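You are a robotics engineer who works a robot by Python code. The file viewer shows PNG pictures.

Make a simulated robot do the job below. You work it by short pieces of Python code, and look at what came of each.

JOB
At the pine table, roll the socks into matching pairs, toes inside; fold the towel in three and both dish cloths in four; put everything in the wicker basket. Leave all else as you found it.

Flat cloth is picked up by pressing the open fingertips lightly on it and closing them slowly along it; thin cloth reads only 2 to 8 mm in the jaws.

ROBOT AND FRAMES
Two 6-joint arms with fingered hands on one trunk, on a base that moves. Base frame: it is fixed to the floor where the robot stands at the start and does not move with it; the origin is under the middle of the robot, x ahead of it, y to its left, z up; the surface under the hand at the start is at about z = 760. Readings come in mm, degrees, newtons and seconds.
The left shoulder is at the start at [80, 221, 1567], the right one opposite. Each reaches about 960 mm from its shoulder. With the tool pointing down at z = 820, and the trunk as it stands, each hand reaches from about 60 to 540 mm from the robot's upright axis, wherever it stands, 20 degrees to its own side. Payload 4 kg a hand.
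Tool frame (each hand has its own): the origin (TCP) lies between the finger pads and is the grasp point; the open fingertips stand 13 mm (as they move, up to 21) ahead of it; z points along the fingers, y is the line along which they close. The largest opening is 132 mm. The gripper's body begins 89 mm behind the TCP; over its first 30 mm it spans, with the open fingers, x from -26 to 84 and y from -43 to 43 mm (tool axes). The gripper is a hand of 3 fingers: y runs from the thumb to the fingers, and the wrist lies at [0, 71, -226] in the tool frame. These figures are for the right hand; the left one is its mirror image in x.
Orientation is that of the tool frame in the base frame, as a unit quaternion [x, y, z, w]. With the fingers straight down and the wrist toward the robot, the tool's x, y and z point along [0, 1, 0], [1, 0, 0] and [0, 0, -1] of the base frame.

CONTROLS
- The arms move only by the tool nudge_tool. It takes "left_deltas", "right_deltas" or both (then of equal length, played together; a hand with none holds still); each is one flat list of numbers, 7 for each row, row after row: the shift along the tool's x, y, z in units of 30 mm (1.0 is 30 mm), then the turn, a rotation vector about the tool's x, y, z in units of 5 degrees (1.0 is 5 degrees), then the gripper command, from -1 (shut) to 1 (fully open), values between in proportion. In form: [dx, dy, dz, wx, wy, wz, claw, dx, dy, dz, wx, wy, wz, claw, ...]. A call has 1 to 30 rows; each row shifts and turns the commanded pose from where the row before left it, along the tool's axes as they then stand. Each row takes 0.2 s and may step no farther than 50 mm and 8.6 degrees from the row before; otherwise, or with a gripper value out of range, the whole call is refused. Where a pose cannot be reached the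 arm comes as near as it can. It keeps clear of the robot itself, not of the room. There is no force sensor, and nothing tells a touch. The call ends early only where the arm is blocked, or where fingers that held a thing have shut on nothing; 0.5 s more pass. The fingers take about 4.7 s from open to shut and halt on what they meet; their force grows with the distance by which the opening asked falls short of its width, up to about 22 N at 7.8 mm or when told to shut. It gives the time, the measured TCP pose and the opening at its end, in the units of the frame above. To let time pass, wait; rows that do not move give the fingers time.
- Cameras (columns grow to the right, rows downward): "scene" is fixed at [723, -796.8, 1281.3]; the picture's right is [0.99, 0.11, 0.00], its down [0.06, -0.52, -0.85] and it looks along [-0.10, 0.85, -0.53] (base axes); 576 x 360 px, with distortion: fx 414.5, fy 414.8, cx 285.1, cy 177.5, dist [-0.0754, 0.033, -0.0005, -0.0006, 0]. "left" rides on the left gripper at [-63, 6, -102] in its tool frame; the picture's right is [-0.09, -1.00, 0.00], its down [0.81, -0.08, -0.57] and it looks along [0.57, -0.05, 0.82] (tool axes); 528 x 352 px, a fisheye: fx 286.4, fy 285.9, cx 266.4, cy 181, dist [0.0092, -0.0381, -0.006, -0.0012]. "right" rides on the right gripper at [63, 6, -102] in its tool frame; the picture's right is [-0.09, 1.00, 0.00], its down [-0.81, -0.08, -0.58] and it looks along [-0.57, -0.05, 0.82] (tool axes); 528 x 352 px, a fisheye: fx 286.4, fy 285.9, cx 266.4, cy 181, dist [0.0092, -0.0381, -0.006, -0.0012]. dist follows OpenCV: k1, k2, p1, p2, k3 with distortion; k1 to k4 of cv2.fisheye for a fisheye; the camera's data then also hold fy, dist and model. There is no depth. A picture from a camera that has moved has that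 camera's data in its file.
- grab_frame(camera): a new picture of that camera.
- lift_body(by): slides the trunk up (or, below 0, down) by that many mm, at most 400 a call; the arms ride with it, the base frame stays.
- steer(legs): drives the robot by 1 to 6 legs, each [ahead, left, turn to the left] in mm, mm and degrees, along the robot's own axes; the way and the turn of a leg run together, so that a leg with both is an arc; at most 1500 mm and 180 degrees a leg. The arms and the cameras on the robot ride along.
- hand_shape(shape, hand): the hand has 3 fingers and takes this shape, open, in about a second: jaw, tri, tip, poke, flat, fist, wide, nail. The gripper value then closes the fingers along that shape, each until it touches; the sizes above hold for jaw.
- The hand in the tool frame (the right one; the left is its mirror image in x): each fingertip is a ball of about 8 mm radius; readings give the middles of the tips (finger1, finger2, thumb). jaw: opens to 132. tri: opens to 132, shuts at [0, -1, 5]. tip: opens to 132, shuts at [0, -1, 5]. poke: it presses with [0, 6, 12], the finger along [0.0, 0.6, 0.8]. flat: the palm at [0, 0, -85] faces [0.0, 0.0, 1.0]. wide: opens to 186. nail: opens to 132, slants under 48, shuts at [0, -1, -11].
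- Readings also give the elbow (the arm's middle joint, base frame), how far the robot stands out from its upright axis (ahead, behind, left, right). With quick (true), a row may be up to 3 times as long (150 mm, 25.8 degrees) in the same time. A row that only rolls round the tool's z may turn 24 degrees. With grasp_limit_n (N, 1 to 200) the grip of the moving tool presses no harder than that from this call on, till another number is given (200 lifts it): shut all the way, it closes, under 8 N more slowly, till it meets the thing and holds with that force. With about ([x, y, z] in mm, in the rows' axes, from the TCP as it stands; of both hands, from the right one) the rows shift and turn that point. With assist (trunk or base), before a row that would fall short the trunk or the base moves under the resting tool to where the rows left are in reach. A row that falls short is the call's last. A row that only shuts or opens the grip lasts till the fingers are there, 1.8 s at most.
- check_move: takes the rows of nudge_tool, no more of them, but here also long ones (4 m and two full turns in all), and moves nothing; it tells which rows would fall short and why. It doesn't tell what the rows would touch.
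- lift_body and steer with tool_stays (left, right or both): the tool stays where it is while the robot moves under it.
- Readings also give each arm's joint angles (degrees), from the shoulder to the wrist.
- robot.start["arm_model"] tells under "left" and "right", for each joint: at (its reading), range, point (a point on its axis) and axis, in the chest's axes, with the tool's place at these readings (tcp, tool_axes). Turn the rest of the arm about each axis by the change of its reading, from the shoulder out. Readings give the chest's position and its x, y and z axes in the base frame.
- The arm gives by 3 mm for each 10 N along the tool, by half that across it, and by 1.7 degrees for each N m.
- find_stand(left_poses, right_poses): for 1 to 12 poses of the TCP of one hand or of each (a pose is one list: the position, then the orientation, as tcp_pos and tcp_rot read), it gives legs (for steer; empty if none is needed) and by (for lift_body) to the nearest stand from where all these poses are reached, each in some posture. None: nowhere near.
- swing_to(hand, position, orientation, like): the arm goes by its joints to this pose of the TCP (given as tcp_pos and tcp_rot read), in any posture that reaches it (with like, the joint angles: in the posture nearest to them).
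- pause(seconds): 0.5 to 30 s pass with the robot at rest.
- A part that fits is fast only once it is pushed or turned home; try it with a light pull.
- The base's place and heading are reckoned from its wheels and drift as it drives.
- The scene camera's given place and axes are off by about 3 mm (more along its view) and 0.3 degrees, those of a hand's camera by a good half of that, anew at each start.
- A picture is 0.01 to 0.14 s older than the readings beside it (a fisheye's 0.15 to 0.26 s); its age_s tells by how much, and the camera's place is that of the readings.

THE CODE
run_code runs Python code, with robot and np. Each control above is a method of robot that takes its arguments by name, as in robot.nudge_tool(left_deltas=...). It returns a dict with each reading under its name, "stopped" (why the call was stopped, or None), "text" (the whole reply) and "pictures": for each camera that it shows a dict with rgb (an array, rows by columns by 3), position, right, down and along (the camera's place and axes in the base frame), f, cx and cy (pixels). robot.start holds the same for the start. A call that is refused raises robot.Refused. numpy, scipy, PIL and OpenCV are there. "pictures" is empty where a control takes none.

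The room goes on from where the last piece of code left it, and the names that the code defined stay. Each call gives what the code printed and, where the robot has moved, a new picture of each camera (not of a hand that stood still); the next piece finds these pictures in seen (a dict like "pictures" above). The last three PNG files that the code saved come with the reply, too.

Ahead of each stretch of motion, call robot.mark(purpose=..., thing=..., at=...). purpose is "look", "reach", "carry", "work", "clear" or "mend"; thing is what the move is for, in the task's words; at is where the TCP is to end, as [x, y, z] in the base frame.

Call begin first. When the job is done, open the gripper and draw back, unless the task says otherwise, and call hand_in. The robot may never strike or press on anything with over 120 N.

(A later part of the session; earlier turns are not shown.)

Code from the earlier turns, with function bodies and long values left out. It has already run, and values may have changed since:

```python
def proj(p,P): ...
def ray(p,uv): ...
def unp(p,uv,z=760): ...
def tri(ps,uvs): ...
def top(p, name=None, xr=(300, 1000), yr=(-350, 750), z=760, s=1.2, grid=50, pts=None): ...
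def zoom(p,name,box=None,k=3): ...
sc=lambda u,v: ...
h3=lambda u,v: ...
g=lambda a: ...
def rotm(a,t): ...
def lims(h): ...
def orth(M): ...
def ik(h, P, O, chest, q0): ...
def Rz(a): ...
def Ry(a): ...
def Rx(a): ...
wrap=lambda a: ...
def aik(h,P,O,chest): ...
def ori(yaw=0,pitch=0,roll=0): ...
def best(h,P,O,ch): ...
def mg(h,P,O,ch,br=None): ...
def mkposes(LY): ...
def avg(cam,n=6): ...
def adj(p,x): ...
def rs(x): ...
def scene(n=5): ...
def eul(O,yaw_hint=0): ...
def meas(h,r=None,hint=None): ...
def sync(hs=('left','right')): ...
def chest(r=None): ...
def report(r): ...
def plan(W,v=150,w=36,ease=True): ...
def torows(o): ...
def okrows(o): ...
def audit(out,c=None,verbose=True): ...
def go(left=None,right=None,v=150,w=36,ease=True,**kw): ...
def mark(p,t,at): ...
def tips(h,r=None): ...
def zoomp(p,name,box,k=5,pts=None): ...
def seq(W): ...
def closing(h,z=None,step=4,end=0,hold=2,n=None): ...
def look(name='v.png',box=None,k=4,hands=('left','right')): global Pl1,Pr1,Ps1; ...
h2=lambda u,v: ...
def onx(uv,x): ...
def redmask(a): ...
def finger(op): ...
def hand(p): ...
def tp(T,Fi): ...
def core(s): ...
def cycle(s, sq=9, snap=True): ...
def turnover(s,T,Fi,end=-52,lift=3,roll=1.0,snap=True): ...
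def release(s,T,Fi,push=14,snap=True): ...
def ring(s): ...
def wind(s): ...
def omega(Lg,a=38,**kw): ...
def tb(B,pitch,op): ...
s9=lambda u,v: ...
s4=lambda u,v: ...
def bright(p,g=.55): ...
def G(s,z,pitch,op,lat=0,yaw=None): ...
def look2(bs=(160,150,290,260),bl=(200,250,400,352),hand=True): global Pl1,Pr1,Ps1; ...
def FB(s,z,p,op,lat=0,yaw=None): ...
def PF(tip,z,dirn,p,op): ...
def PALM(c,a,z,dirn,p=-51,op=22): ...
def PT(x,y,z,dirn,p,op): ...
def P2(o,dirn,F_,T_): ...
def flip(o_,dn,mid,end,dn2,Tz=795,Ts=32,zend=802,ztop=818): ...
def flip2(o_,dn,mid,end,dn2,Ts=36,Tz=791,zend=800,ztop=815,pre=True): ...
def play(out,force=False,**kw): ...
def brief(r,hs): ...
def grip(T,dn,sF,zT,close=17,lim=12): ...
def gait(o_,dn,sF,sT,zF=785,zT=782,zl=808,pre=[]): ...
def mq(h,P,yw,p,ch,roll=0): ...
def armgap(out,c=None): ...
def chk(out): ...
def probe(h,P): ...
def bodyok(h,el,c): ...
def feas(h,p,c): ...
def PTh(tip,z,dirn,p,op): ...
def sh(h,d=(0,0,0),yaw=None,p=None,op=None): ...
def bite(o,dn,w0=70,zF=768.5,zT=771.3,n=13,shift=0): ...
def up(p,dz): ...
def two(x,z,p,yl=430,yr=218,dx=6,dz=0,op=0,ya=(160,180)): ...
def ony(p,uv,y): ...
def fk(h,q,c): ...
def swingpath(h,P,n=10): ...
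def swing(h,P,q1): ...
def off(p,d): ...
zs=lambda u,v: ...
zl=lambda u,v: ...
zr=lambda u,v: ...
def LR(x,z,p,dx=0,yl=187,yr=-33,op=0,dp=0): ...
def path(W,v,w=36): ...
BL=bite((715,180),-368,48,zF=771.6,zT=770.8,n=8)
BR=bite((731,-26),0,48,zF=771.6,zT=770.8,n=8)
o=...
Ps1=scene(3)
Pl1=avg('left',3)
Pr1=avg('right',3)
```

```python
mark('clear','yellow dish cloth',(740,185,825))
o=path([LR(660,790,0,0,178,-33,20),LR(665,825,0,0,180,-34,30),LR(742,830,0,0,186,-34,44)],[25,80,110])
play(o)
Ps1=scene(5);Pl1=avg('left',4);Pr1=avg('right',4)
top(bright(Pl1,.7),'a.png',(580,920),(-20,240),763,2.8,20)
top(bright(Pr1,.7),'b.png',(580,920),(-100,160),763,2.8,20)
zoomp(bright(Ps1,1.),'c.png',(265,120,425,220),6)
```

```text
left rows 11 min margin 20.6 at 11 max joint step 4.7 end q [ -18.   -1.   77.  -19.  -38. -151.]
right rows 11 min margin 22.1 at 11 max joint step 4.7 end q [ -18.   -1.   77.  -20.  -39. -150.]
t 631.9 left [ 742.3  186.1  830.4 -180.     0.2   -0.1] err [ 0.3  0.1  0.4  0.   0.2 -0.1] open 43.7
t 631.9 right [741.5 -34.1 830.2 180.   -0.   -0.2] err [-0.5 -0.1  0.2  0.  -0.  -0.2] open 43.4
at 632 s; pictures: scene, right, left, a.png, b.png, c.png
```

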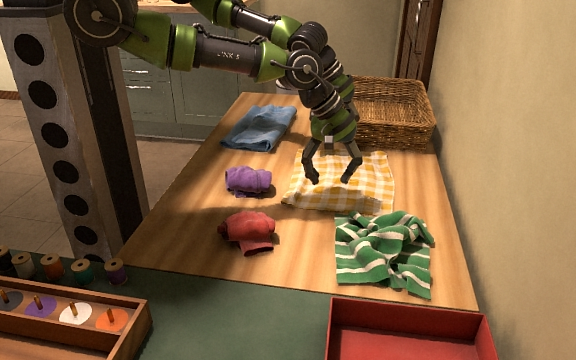

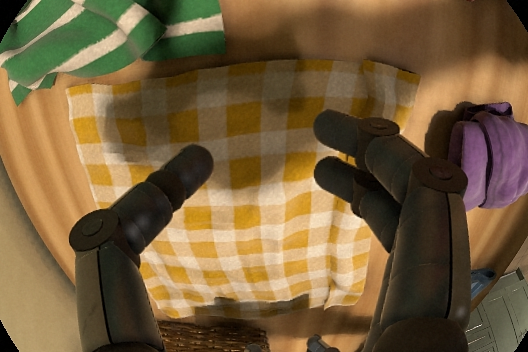

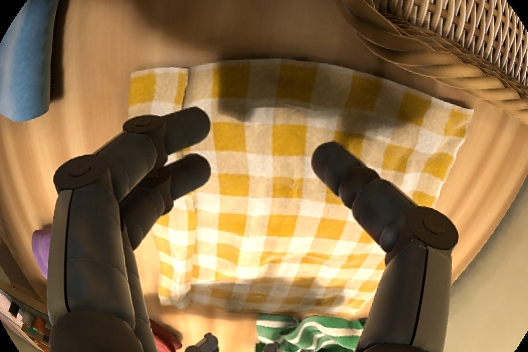

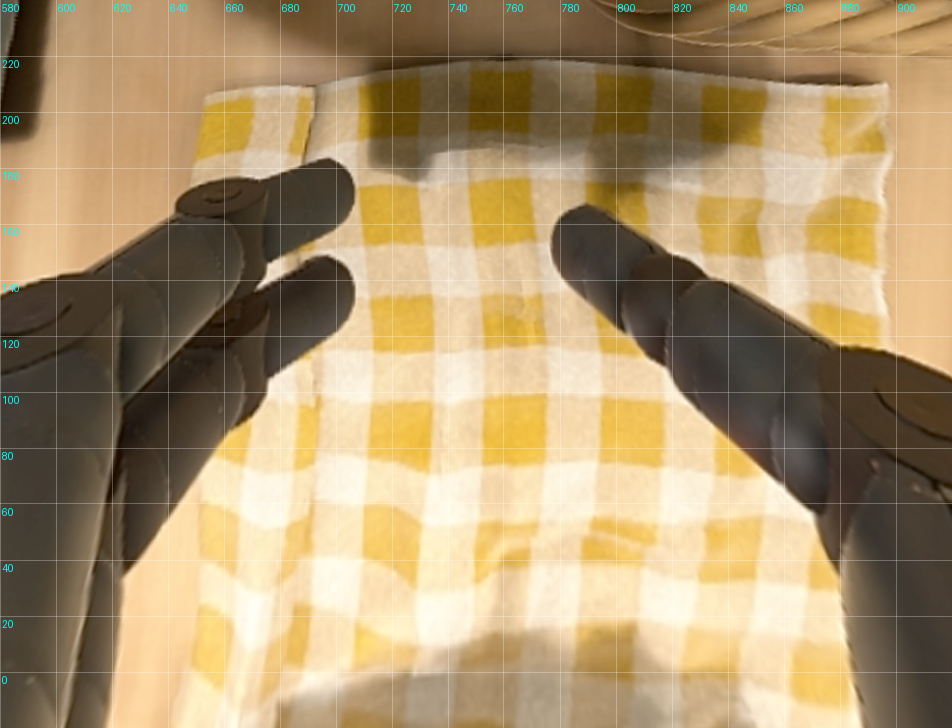

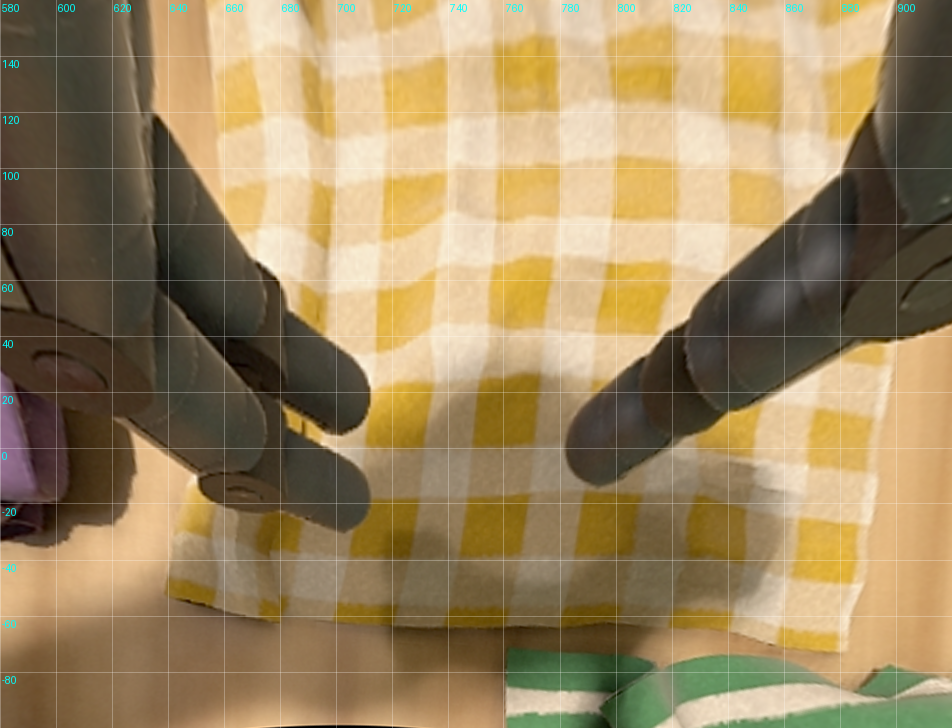

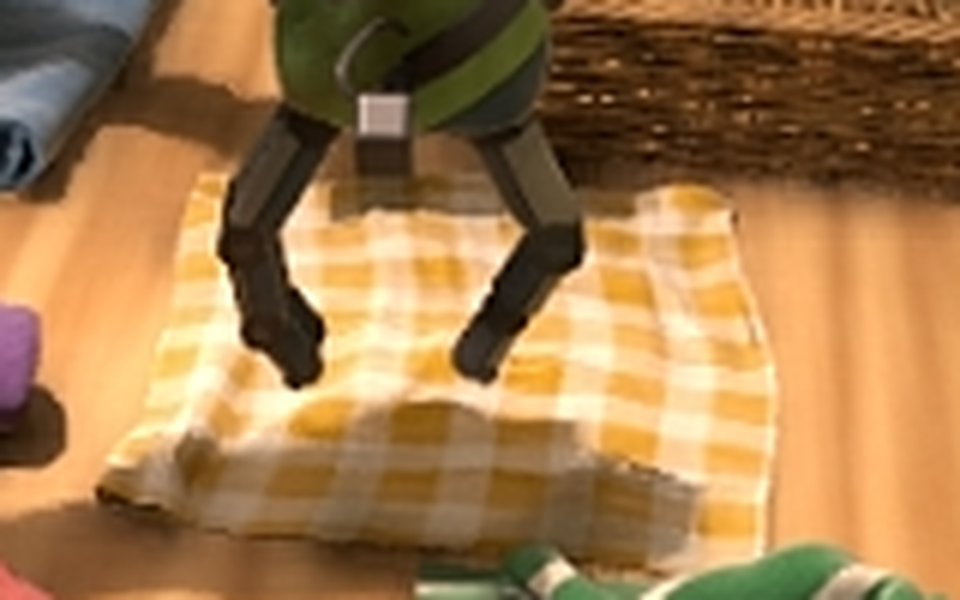

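```python
BL=bite((754,189),-363,56,zF=768.6,zT=767.3,n=10);BR=bite((742,-35),-3,56,zF=768.6,zT=767.3,n=10)
mark('reach','yellow dish cloth',BL[0])
go(left=[up(BL[0],18),BL[0]],right=[up(BR[0],18),BR[0]],v=[80,45])
mark('work','yellow dish cloth',BL[-1])
play(seq({'left':BL[1:]+[BL[-1]]*2,'right':BR[1:]+[BR[-1]]*2}))
Pl1=avg('left',3);Pr1=avg('right',3);print(tips('left').round(1),tips('right').round(1))
zoomp(bright(Pl1,.6),'a.png',(100,40,440,240),2.8);zoomp(bright(Pr1,.6),'b.png',(100,40,440,240),2.8)
```

```text
left rows 6 min margin 16.0 at 3 max joint step 5.0 end q [ -17.    5.   59.  -18.  -27. -153.]
right rows 6 min margin 22.2 at 0 max joint step 4.2 end q [ -19.    4.   61.  -27.  -31. -138.]
t 633.6 left [ 754.4  189.1  775.1 -183.     0.8    0. ] err [ 0.3  0.1  2.4 -0.  -0.5  0. ] open 40.6
t 633.6 right [741.5 -35.1 775.  176.8   0.9  -0.1] err [-0.6 -0.1  2.3 -0.2 -0.4 -0.1] open 41.9
left rows 12 min margin 17.2 at 7 max joint step 0.3 end q [ -16.    7.   57.  -17.  -28. -155.]
right rows 12 min margin 31.7 at 7 max joint step 0.4 end q [ -18.    5.   60.  -26.  -31. -140.]
t 636.8 left [ 753.8  189.2  773.7 -183.     2.5   -0.2] err [-0.4  0.2  1.   0.   0.  -0.2] open 5.2
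t 636.8 right [741.1 -35.2 773.4 176.9   2.6  -0.3] err [-1.1 -0.2  0.7 -0.1  0.1 -0.3] open 6.5
[[749.  202.  770.7]
 [746.2 177.6 771.4]
 [758.6 188.8 772.3]] [[734.1 -46.1 771.3]
 [737.  -22.7 770.7]
 [746.9 -35.8 771.5]]
at 637 s; pictures: scene, right, left, a.png, b.png
```

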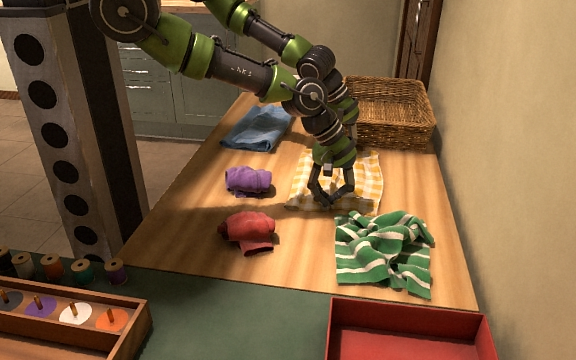

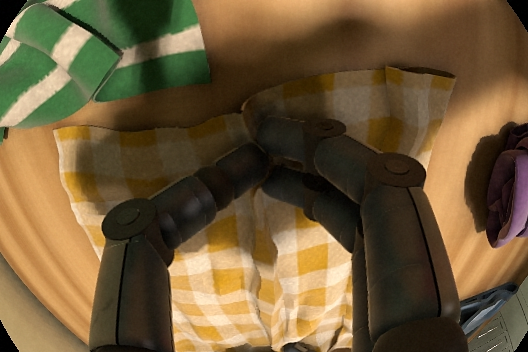

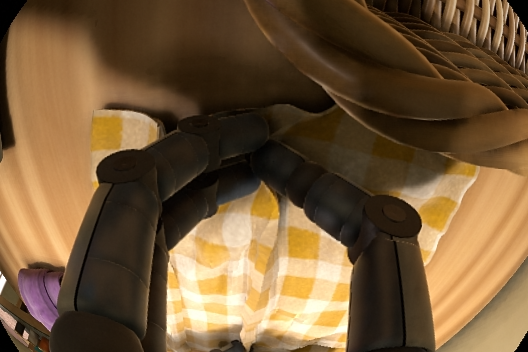

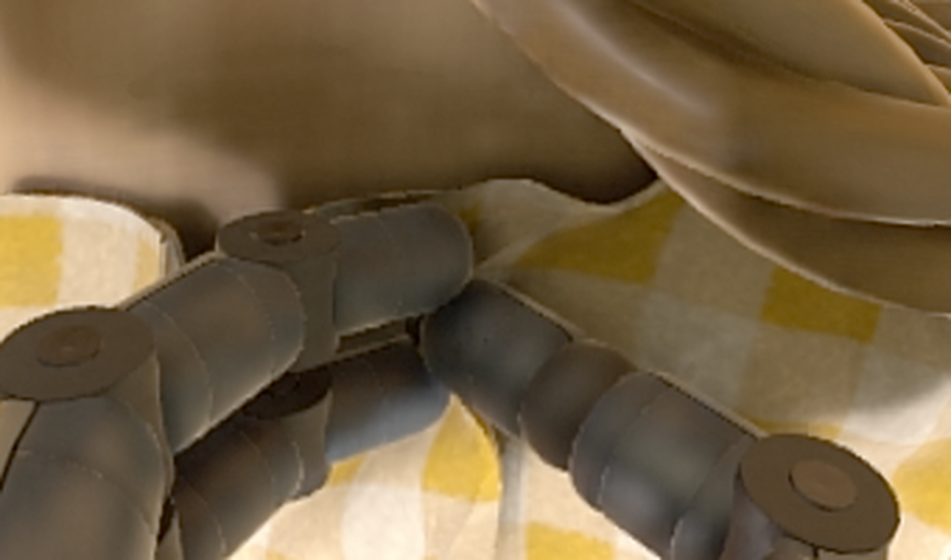

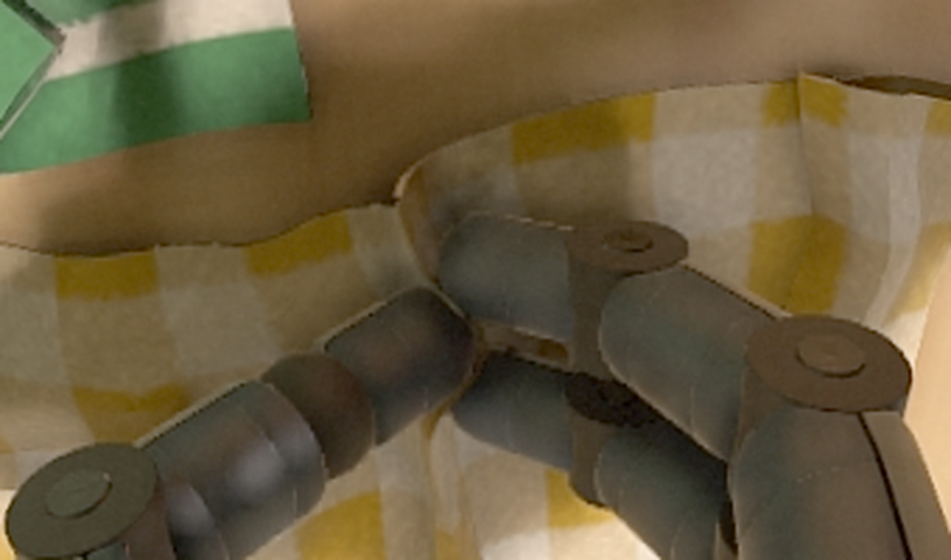

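```python
o=plan({'left':[(756,186,830,-183,2,0,0),(775,180,925,-183,0,0,0)],'right':[(743,-33,830,177,2,0,0),(763,-39,925,177,0,0,0)]},v=[70,90])
mark('work','yellow dish cloth',(775,180,925));play(o)
Ps1=scene(3);Pl1=avg('left',2);Pr1=avg('right',2)
zoomp(bright(Ps1,.8),'c.png',(300,100,400,215),8)
zoomp(bright(Pl1,.6),'a.png',(160,20,380,200),4);zoomp(bright(Pr1,.6),'b.png',(160,20,380,200),4)
```

```text
left rows 11 min margin 9.3 at 11 max joint step 3.9 end q [ -17.    0.   91.  -11.  -53. -163.]
right rows 11 min margin 17.6 at 11 max joint step 3.8 end q [ -17.   -2.   94.  -16.  -55. -154.]
t 639.6 left [ 774.3  180.6  925.7 -183.     0.2    0. ] err [-0.7  0.6  0.7  0.   0.2  0. ] open 4.9
t 639.6 right [761.7 -39.1 925.4 176.8   0.2   0.3] err [-1.3 -0.1  0.4 -0.2  0.2  0.3] open 6.5
at 640 s; pictures: scene, right, left, c.png, a.png, b.png
```

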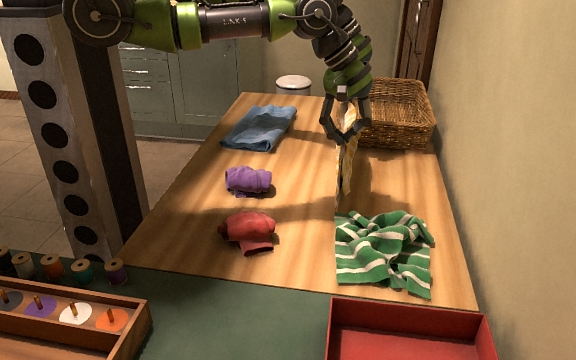

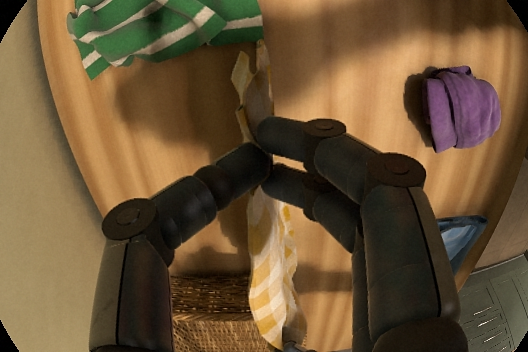

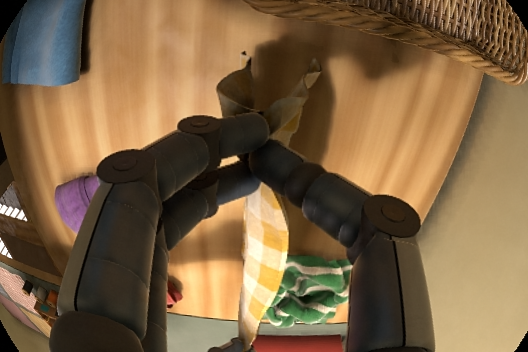

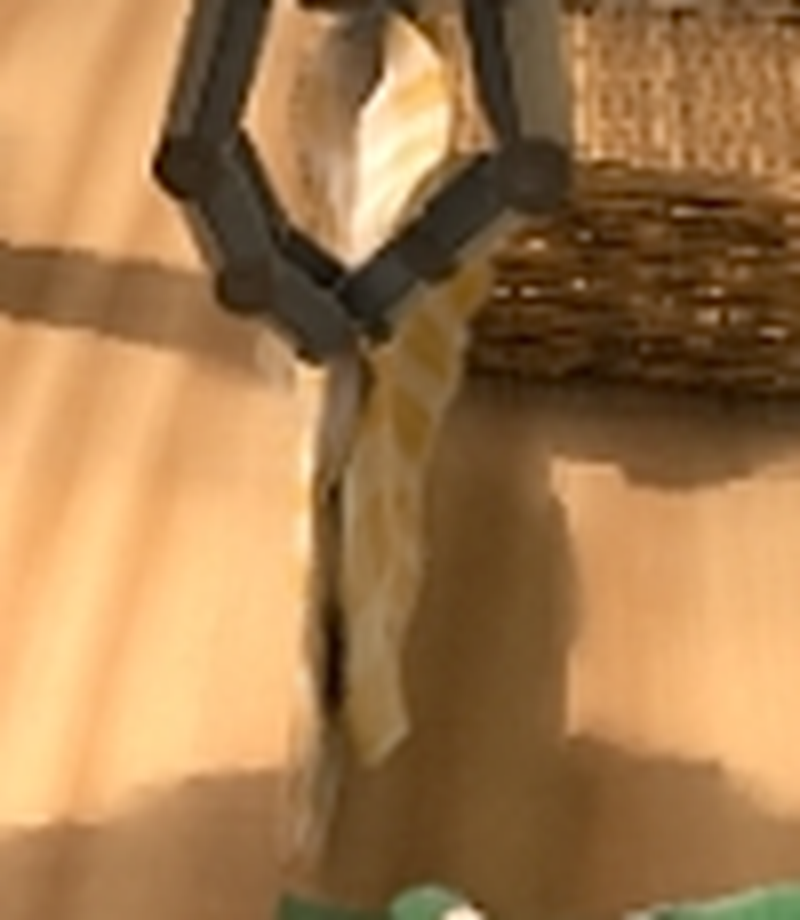

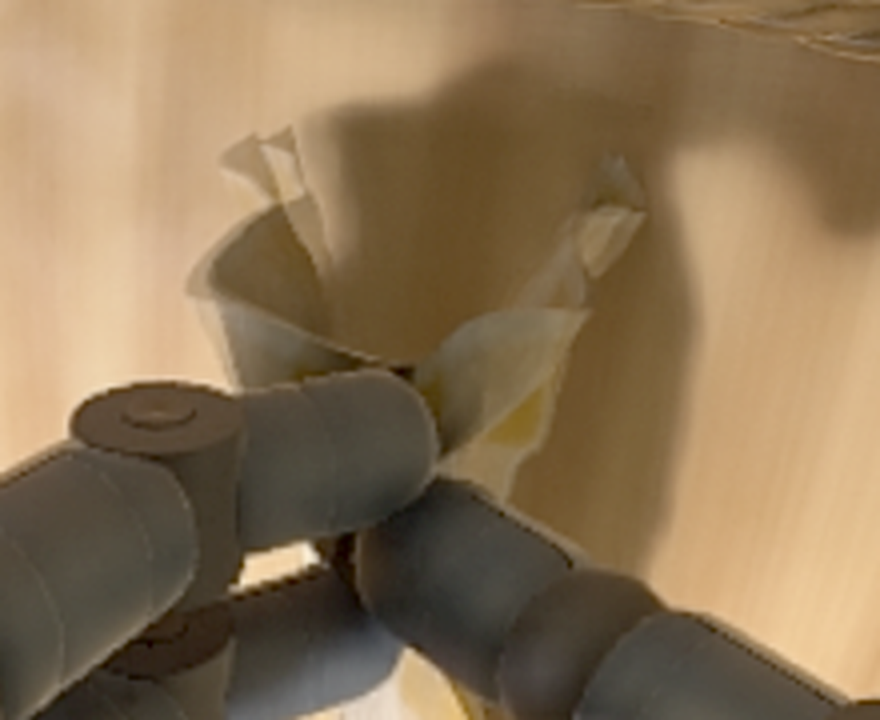

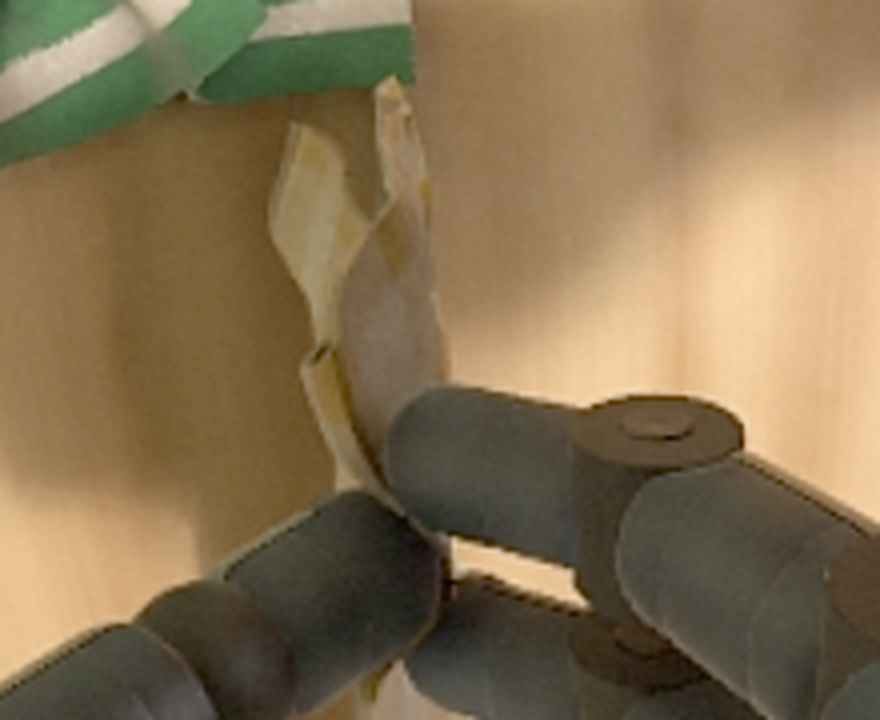

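```python
def LR2(x,z,p,op=0): return (x+6,182,z,-183,p,0,op),(x-6,-37,z,177,p,0,op)
o=path([LR2(842,925,-6),LR2(838,906,-8),LR2(806,878,-12),LR2(738,812,-22),LR2(706,785,-26)],[80,40,70,90,50])
chk(o);mark('work','yellow dish cloth',(712,182,785));play(o)
Ps1=scene(3);Pl1=avg('left',3);Pr1=avg('right',3)
top(bright(Pl1,.7),'a.png',(640,900),(20,240),765,3.5,20)
top(bright(Pr1,.7),'b.png',(640,900),(-100,120),765,3.5,20)
zoomp(bright(Ps1,1.),'c.png',(285,120,405,220),7.5)
```

```text
left rows 21 min margin 8.2 at 3 max joint step 15.5 end q [ -26.  -10.   67. -110.  -22.  -59.]
right rows 21 min margin 17.5 at 2 max joint step 12.1 end q [-31. -11.  67. -99. -31. -64.]
gap 219
every row is in reach
left fingertips at the last pose, as now bent (base frame): [[709.0, 194.0, 781.0], [706.0, 171.0, 780.0], [715.0, 182.0, 788.0]]
right fingertips at the last pose, as now bent (base frame): [[694.0, -49.0, 781.0], [696.0, -25.0, 781.0], [705.0, -38.0, 788.0]]
left rows 21 min margin 8.2 at 3 max joint step 15.5 end q [ -26.  -10.   67. -110.  -22.  -59.]
right rows 21 min margin 17.5 at 2 max joint step 12.1 end q [-31. -11.  67. -99. -31. -64.]
t 646.4 left [ 711.3  181.9  785.5 -183.1  -25.9   -0.1] err [-0.7 -0.1  0.5 -0.1  0.1 -0.1] open 3.9
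t 646.4 right [698.3 -37.1 785.8 177.  -25.9   0.1] err [-1.7 -0.1  0.8  0.   0.1  0.1] open 6.2
at 646 s; pictures: scene, right, left, a.png, b.png, c.png
```

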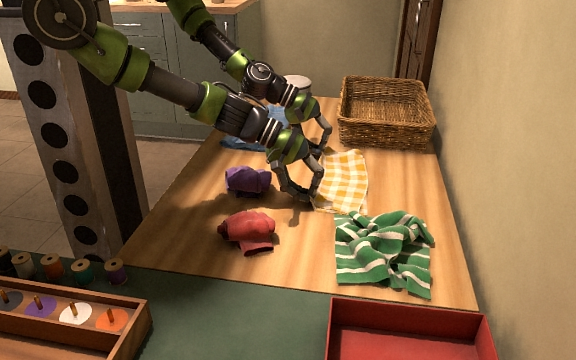

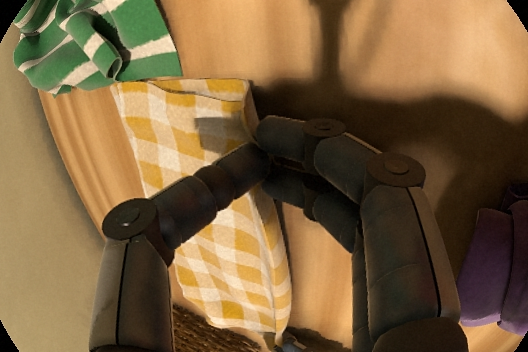

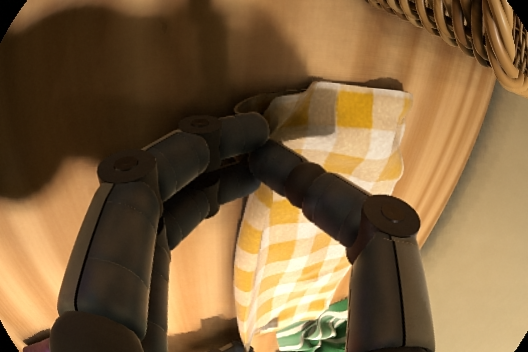

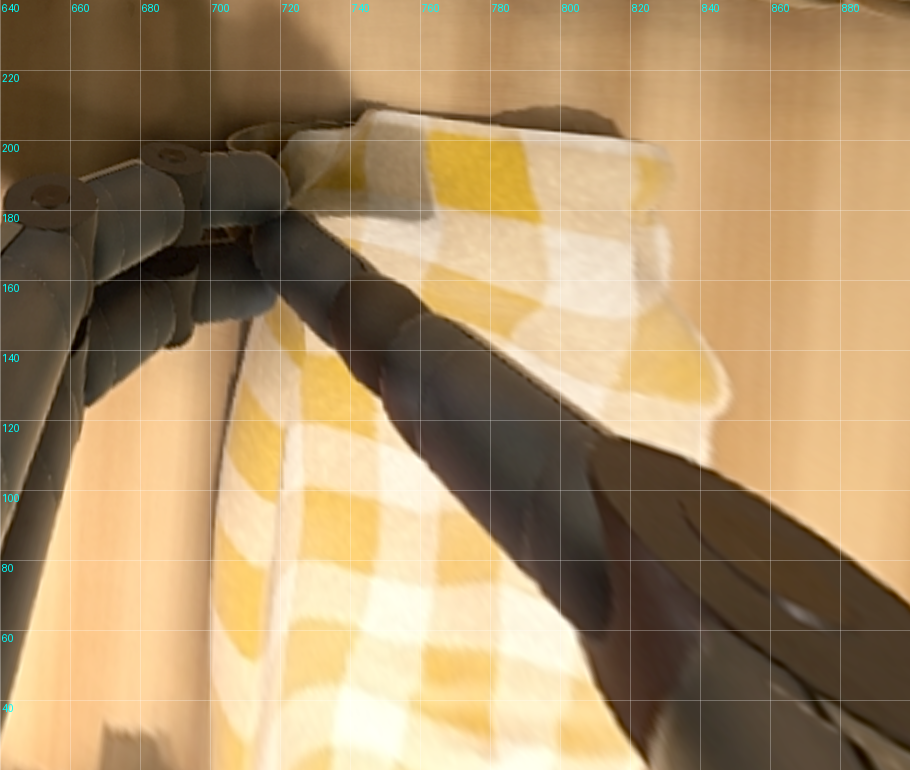

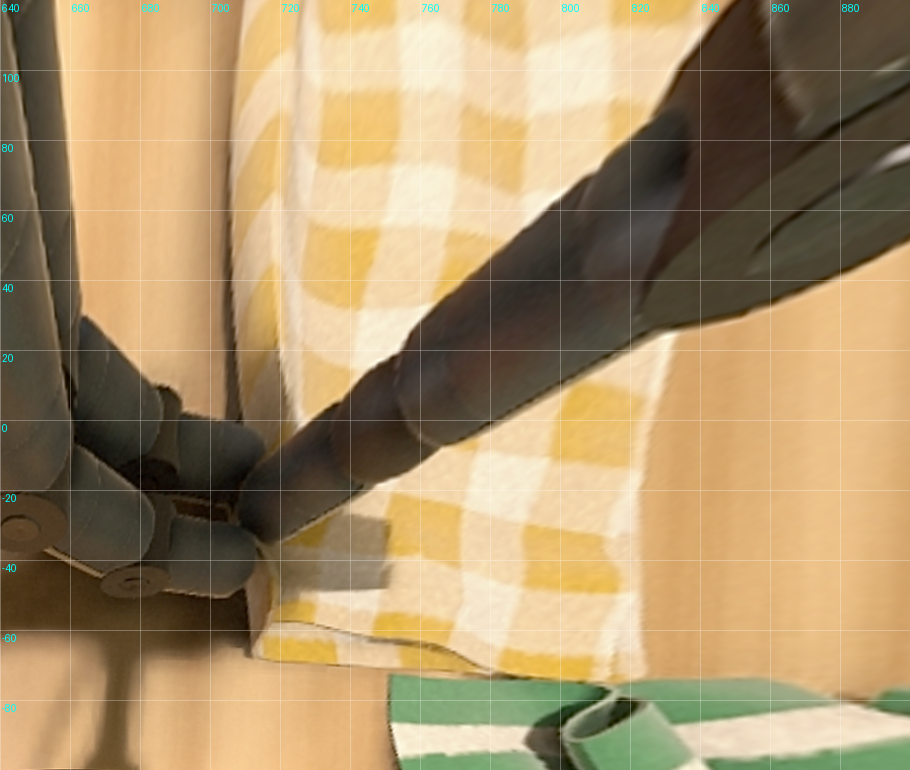

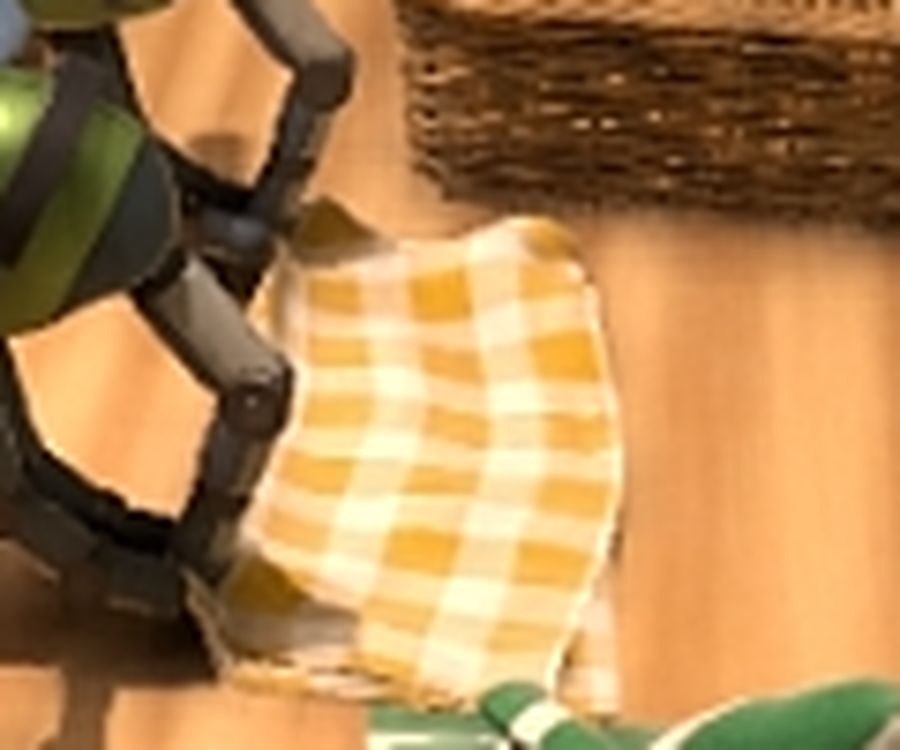

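```python
mark('clear','yellow dish cloth',(680,182,840))
o=path([LR2(703,787,-20,14),LR2(678,783,-4,16),LR2(676,840,0,30)],[25,50,90])
play(o)
Ps1=scene(5);Pl1=avg('left',3);Pr1=avg('right',3)
top(bright(Pl1,.7),'a.png',(640,900),(20,240),765,3.5,20)
top(bright(Pr1,.7),'b.png',(640,900),(-100,120),765,3.5,20)
zoomp(bright(Ps1,1.),'c.png',(285,120,405,220),7.5)
```

```text
left rows 10 min margin 20.5 at 10 max joint step 26.6 end q [ -22.  -10.   88.  -18.  -40. -151.]
right rows 10 min margin 31.9 at 10 max joint step 20.6 end q [ -23.  -12.   89.  -25.  -43. -140.]
t 648.8 left [ 680.7  182.6  840.8 -183.1   -0.2   -0. ] err [-1.3  0.6  0.8 -0.1 -0.2 -0. ] open 28.6
t 648.8 right [668.5 -37.2 840.8 177.1  -0.    0.2] err [-1.5 -0.2  0.8  0.1 -0.   0.2] open 29.9
at 649 s; pictures: scene, right, left, a.png, b.png, c.png
```

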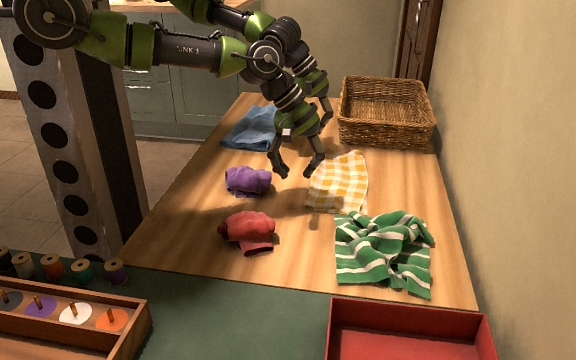

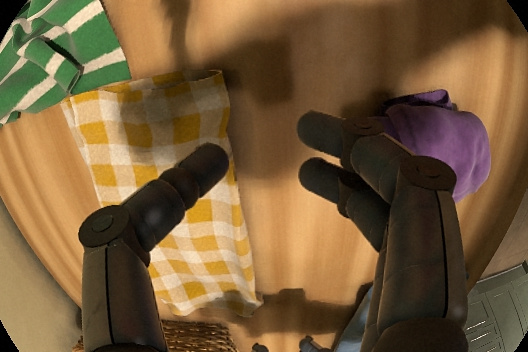

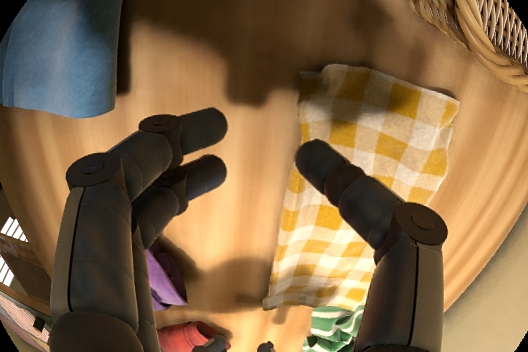

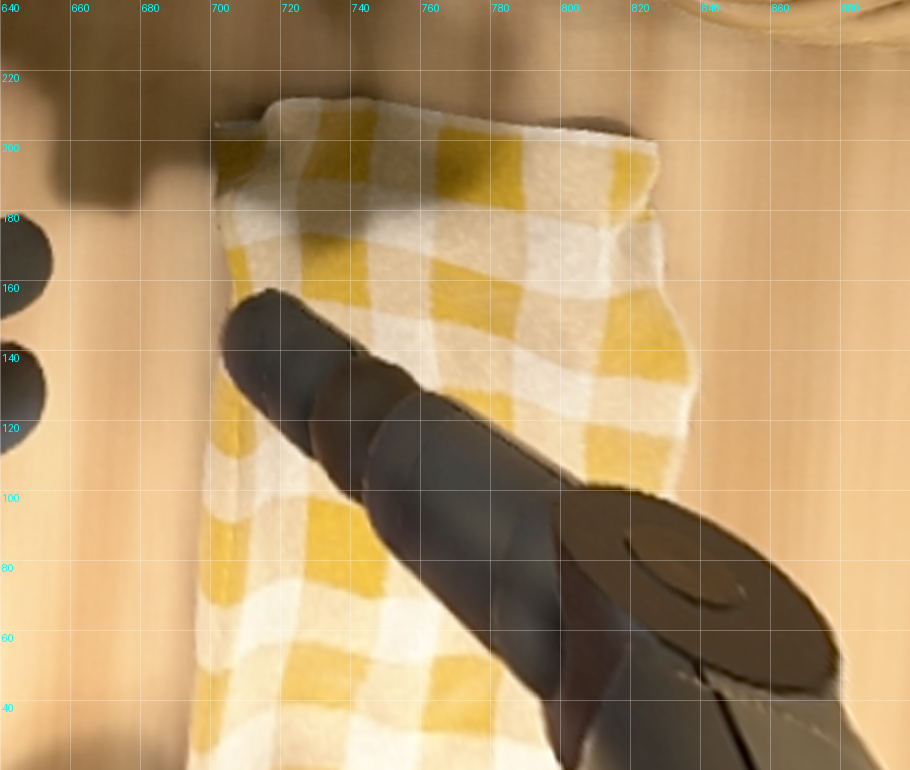

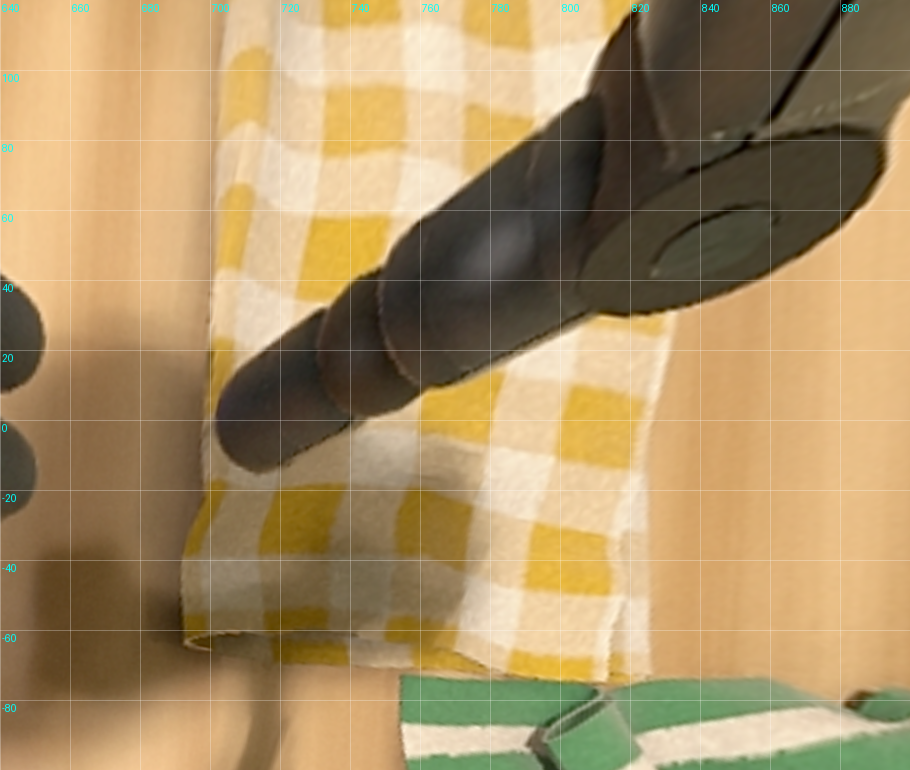

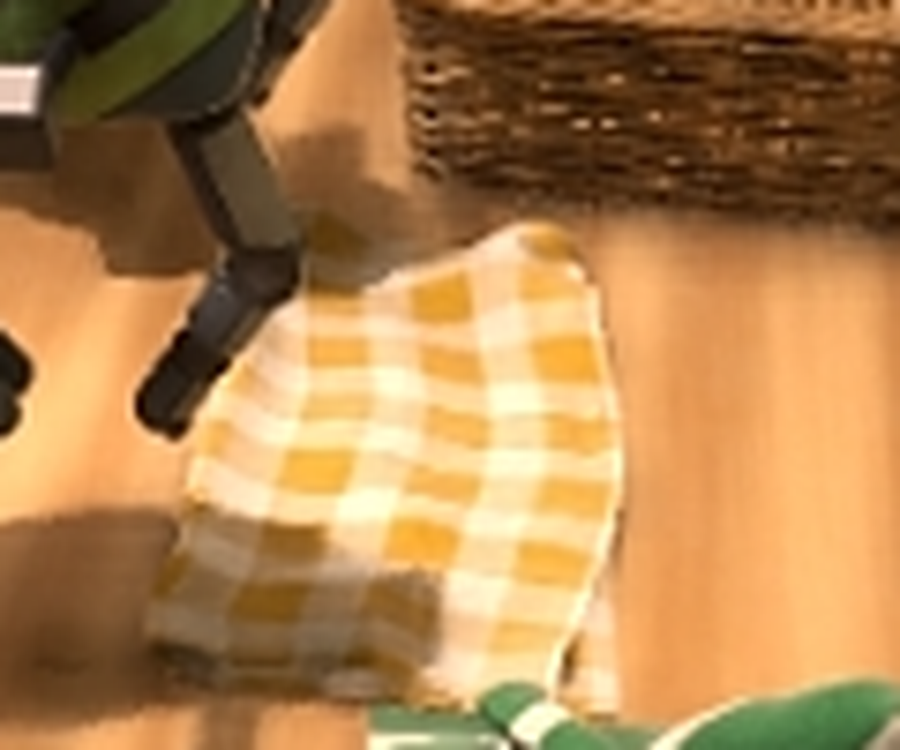

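```python
B=bite((760,68),-94,72,zF=769.3,zT=768.0,n=14)
o=plan({'left':[(620,300,885,-170,0,0,36),(600,340,900,-160,0,0,36),(600,340,900,-160,0,0,36)],'right':[(725,30,845,120,0,0,48),up(B[0],25),B[0]]},v=[130,100,45],w=40)
chk(o);mark('reach','yellow dish cloth',B[0]);play(o)
print(tips('right').round(1))
mark('work','yellow dish cloth',B[-1])
play(seq({'right':B[1:]+[B[-1]]*2}))
Ps1=scene(4);Pl1=avg('left',3);Pr1=avg('right',3)
zoomp(bright(Pr1,.6),'b.png',(80,0,460,330),2.5)
zoomp(bright(Ps1,1.),'c.png',(285,120,405,220),7.5)
```

```text
left rows 19 min margin 8.9 at 10 max joint step 2.9 end q [   6.  -27.  111.  -13.  -45. -161.]
right rows 19 min margin -99 at 14 max joint step 13.4 end q [-33.  28.  34. -33. -85. -50.]
gap -1
right hand would fall short: row 15, 16, 17, 18 (row 15: the arm is stretched; short by 9.0 mm and 2.0 degrees; the last pose is in reach with the trunk moved by -150.0 mm; with assist the robot looks for a place from which the rows are in reach)
left fingertips at the last pose, as now bent (base frame): [[573.0, 344.0, 895.0], [581.0, 321.0, 894.0], [621.0, 349.0, 896.0]]
right fingertips at the last pose, as now bent (base frame): [[748.0, 92.0, 770.0], [772.0, 90.0, 770.0], [757.0, 44.0, 770.0]]
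left rows 19 min margin 8.9 at 10 max joint step 2.9 end q [   6.  -27.  111.  -13.  -45. -161.]
right rows 19 min margin -99 at 14 max joint step 13.4 end q [-33.  28.  34. -33. -85. -50.]
Traceback (most recent call last):
  File "code226", line 3, in <module>
    chk(o);mark('reach','yellow dish cloth',B[0]);play(o)
                                                  ~~~~^^^
  File "code122", line 3, in play
    if m<0.5 and not force: raise RuntimeError('margin %s'%m)
                            ^^^^^^^^^^^^^^^^^^^^^^^^^^^^^^^^^
RuntimeError: margin -99
at 649 s; pictures: scene
```

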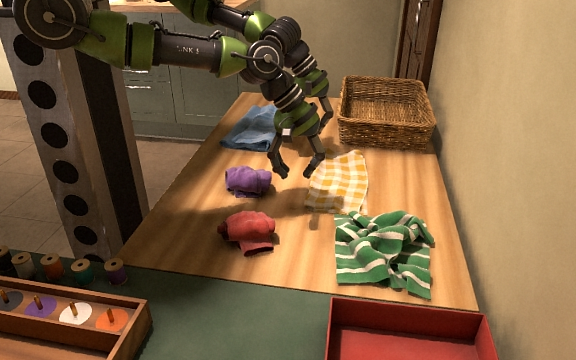

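```python
mark('reach','yellow dish cloth',B[0])
r=robot.lift_body(by=-80,tool_stays='both');report(r);sync();print(r['chest position'])
o=plan({'left':[(630,290,885,-170,0,0,36),(620,335,900,-160,0,0,36),(620,335,900,-160,0,0,36)],'right':[(725,30,845,120,0,0,48),up(B[0],25),B[0]]},v=[130,100,45],w=40)
chk(o);play(o)
print(tips('right').round(1))
mark('work','yellow dish cloth',B[-1])
play(seq({'right':B[1:]+[B[-1]]*2}))
Ps1=scene(4);Pl1=avg('left',3);Pr1=avg('right',3)
zoomp(bright(Pr1,.6),'b.png',(80,0,460,330),2.5)
zoomp(bright(Ps1,1.),'c.png',(285,120,405,220),7.5)
```

```text
t 650.6 stopped: None
left [ 681.   182.   841.2 -183.1   -0.2    0.1] err [-1.   0.   1.2 -0.1 -0.2  0.1] open 28.6 tips [[-11.2, 23.4, 4.6], [11.2, 23.4, 5.6], [0.1, -24.2, 4.3]] q [-22, -14, 0, 104, -15, -53, -156]
right [668.1 -37.5 841.4 177.1  -0.    0.2] err [-1.9 -0.5  1.4  0.1 -0.   0.2] open 29.9 tips [[11.6, 22.7, 5.5], [-11.9, 23.1, 5.3], [0.0, -23.7, 4.6]] q [-24, -15, 0, 106, -21, -56, -147]
[260.8, 73.1, 1472.6]
left rows 19 min margin 8.8 at 10 max joint step 2.4 end q [   4.  -25.  123.  -12.  -59. -162.]
right rows 19 min margin 13.2 at 13 max joint step 8.5 end q [-33.  27.  42. -30. -95. -48.]
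gap 210
every row is in reach
left fingertips at the last pose, as now bent (base frame): [[594.0, 339.0, 895.0], [602.0, 316.0, 894.0], [642.0, 343.0, 896.0]]
right fingertips at the last pose, as now bent (base frame): [[750.0, 92.0, 769.0], [774.0, 90.0, 769.0], [759.0, 44.0, 769.0]]
left rows 19 min margin 8.8 at 10 max joint step 2.4 end q [   4.  -25.  123.  -12.  -59. -162.]
right rows 19 min margin 13.2 at 13 max joint step 8.5 end q [-33.  27.  42. -30. -95. -48.]
t 654.7 left [ 619.6  335.9  899.8 -159.9    0.2   -0.1] err [-0.4  0.9 -0.2  0.1  0.2 -0.1] open 33.0
t 654.7 right [760.4  69.1 775.8  85.8   0.8  -0.1] err [ 0.4  1.2  2.4 -0.2 -0.2 -0.1] open 54.9
[[751.3 105.  771.5]
 [775.5 103.9 771.3]
 [757.7  32.9 771.7]]
right rows 16 min margin 20.3 at 0 max joint step 0.4 end q [-32.  26.  45. -29. -94. -49.]
t 658.6 right [760.8  69.2 774.5  85.8   2.8  -0.1] err [ 0.8  1.4  1.1 -0.2  0.3 -0.1] open 7.8
at 659 s; pictures: scene, right, left, b.png, c.png
```

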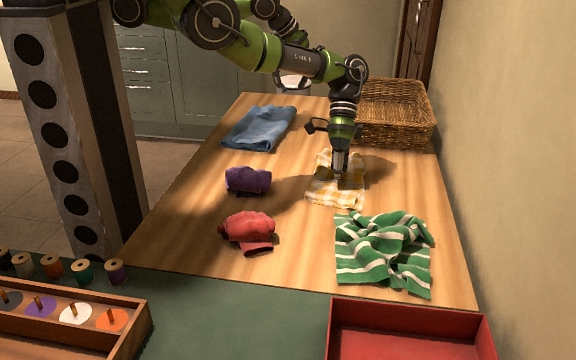

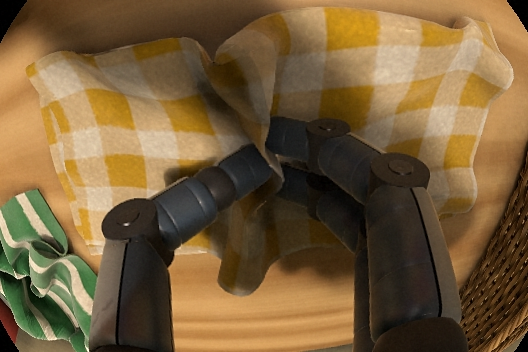

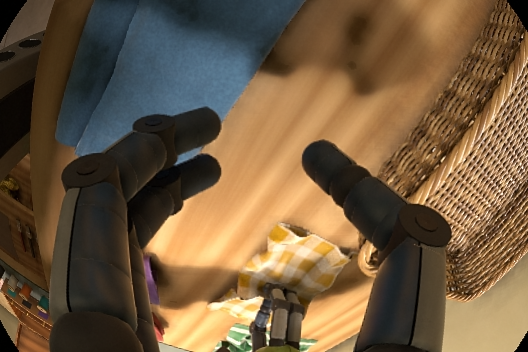

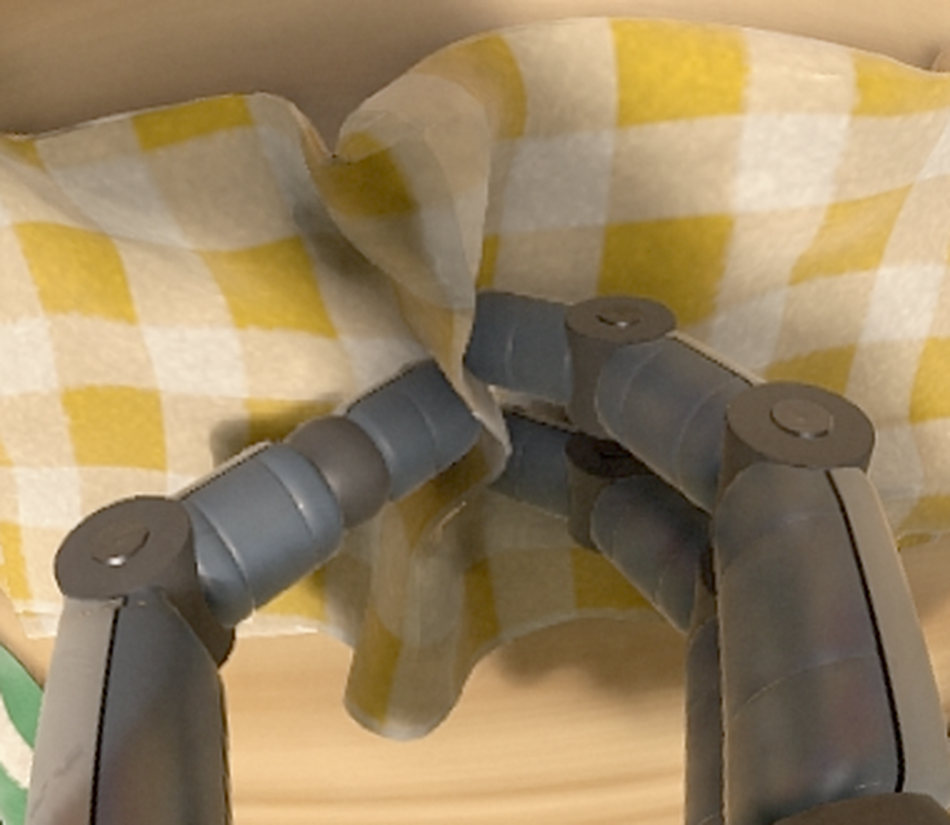

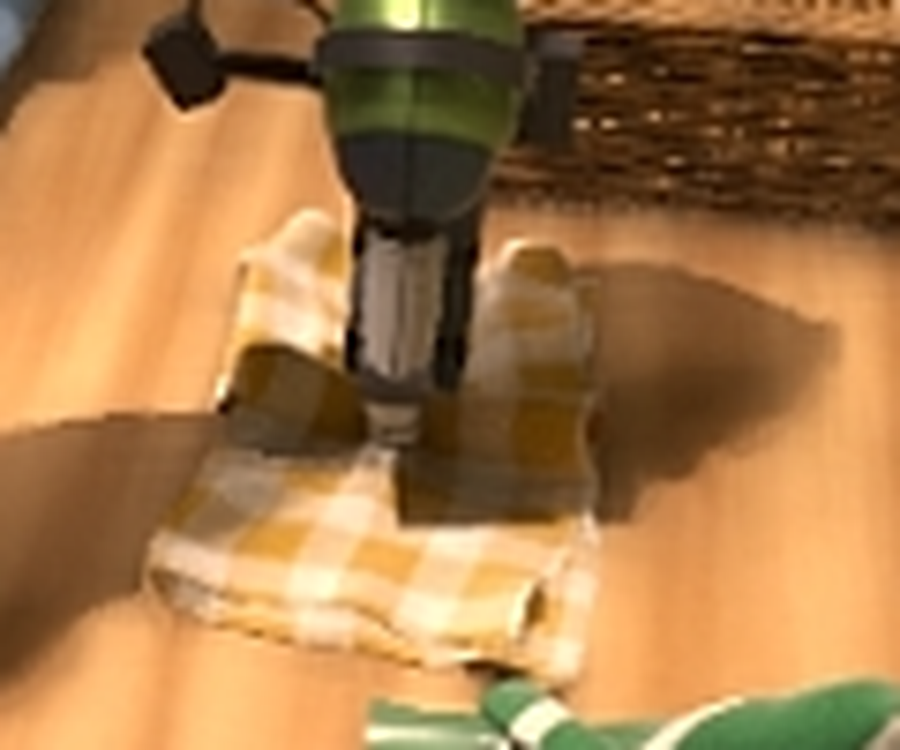

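```python
o=plan({'right':[(757,72,830,86,2,0,0),(735,130,922,86,4,0,0)]},v=[60,90])
chk(o);mark('work','yellow dish cloth',(735,130,922));play(o)
Ps1=scene(3);Pl1=avg('left',2);Pr1=avg('right',2)
zoomp(bright(Pr1,.6),'b.png',(120,0,420,330),2.5);zoomp(bright(Pl1,.7),'a.png',(200,200,380,352),5)
zoomp(bright(Ps1,.9),'c.png',(280,90,390,200),8)
```

```text
right rows 12 min margin -6.2 at 12 max joint step 3.6 end q [ -39.   22.   76.  -30. -121.  -57.]
gap 217
right hand would fall short: row 10, 11, 12 (row 10: joint 5 at its end (1 is at the shoulder); short by 20.0 mm and 0.0 degrees; the last pose is in reach with the trunk moved by 50.0 mm; with assist the robot looks for a place from which the rows are in reach)
right fingertips at the last pose, as now bent (base frame): [[724.0, 139.0, 919.0], [748.0, 136.0, 919.0], [735.0, 126.0, 922.0]]
right rows 12 min margin -6.2 at 12 max joint step 3.6 end q [ -39.   22.   76.  -30. -121.  -57.]
Traceback (most recent call last):
  File "code228", line 2, in <module>
    chk(o);mark('work','yellow dish cloth',(735,130,922));play(o)
                                                          ~~~~^^^
  File "code122", line 3, in play
    if m<0.5 and not force: raise RuntimeError('margin %s'%m)
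                            ^^^^^^^^^^^^^^^^^^^^^^^^^^^^^^^^^
RuntimeError: margin -6.222470855615612
at 659 s; pictures: scene
```

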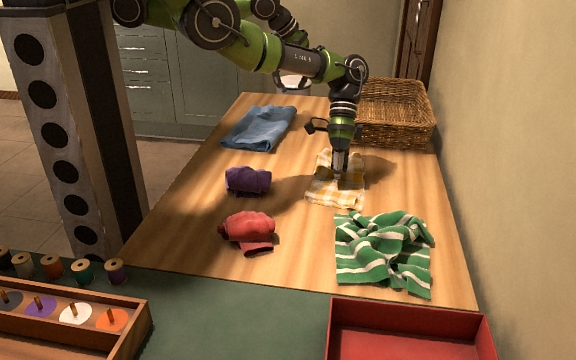

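```python
for P in [(705,200,922,86,24,0),(705,200,905,86,24,0),(705,170,878,86,24,0),(705,72,787,86,26,0)]: print(feas('right',P,chest()))
o=plan({'right':[(755,74,830,86,8,0,0),(722,125,922,86,22,0,0)]},v=[60,90])
chk(o);mark('work','yellow dish cloth',(722,125,922));play(o)
Ps1=scene(3);Pl1=avg('left',2);Pr1=avg('right',2)
zoomp(bright(Pr1,.6),'b.png',(120,0,420,330),2.5);zoomp(bright(Pl1,.7),'a.png',(200,200,380,352),5)
zoomp(bright(Ps1,.9),'c.png',(280,90,390,200),8)
```

```text
(2, 129)
(5, 129)
(9, 147)
(25, 189)
right rows 12 min margin 1.2 at 12 max joint step 4.8 end q [ -33.   12.   91.  -16. -114.  -58.]
gap 242
every row is in reach
right fingertips at the last pose, as now bent (base frame): [[711.0, 134.0, 922.0], [735.0, 132.0, 922.0], [722.0, 121.0, 920.0]]
right rows 12 min margin 1.2 at 12 max joint step 4.8 end q [ -33.   12.   91.  -16. -114.  -58.]
t 661.7 right [722.3 125.5 921.6  85.7  22.   -0.2] err [ 0.3  0.5 -0.4 -0.3  0.  -0.2] open 7.3
at 663 s; pictures: scene, right, b.png, a.png, c.png
```

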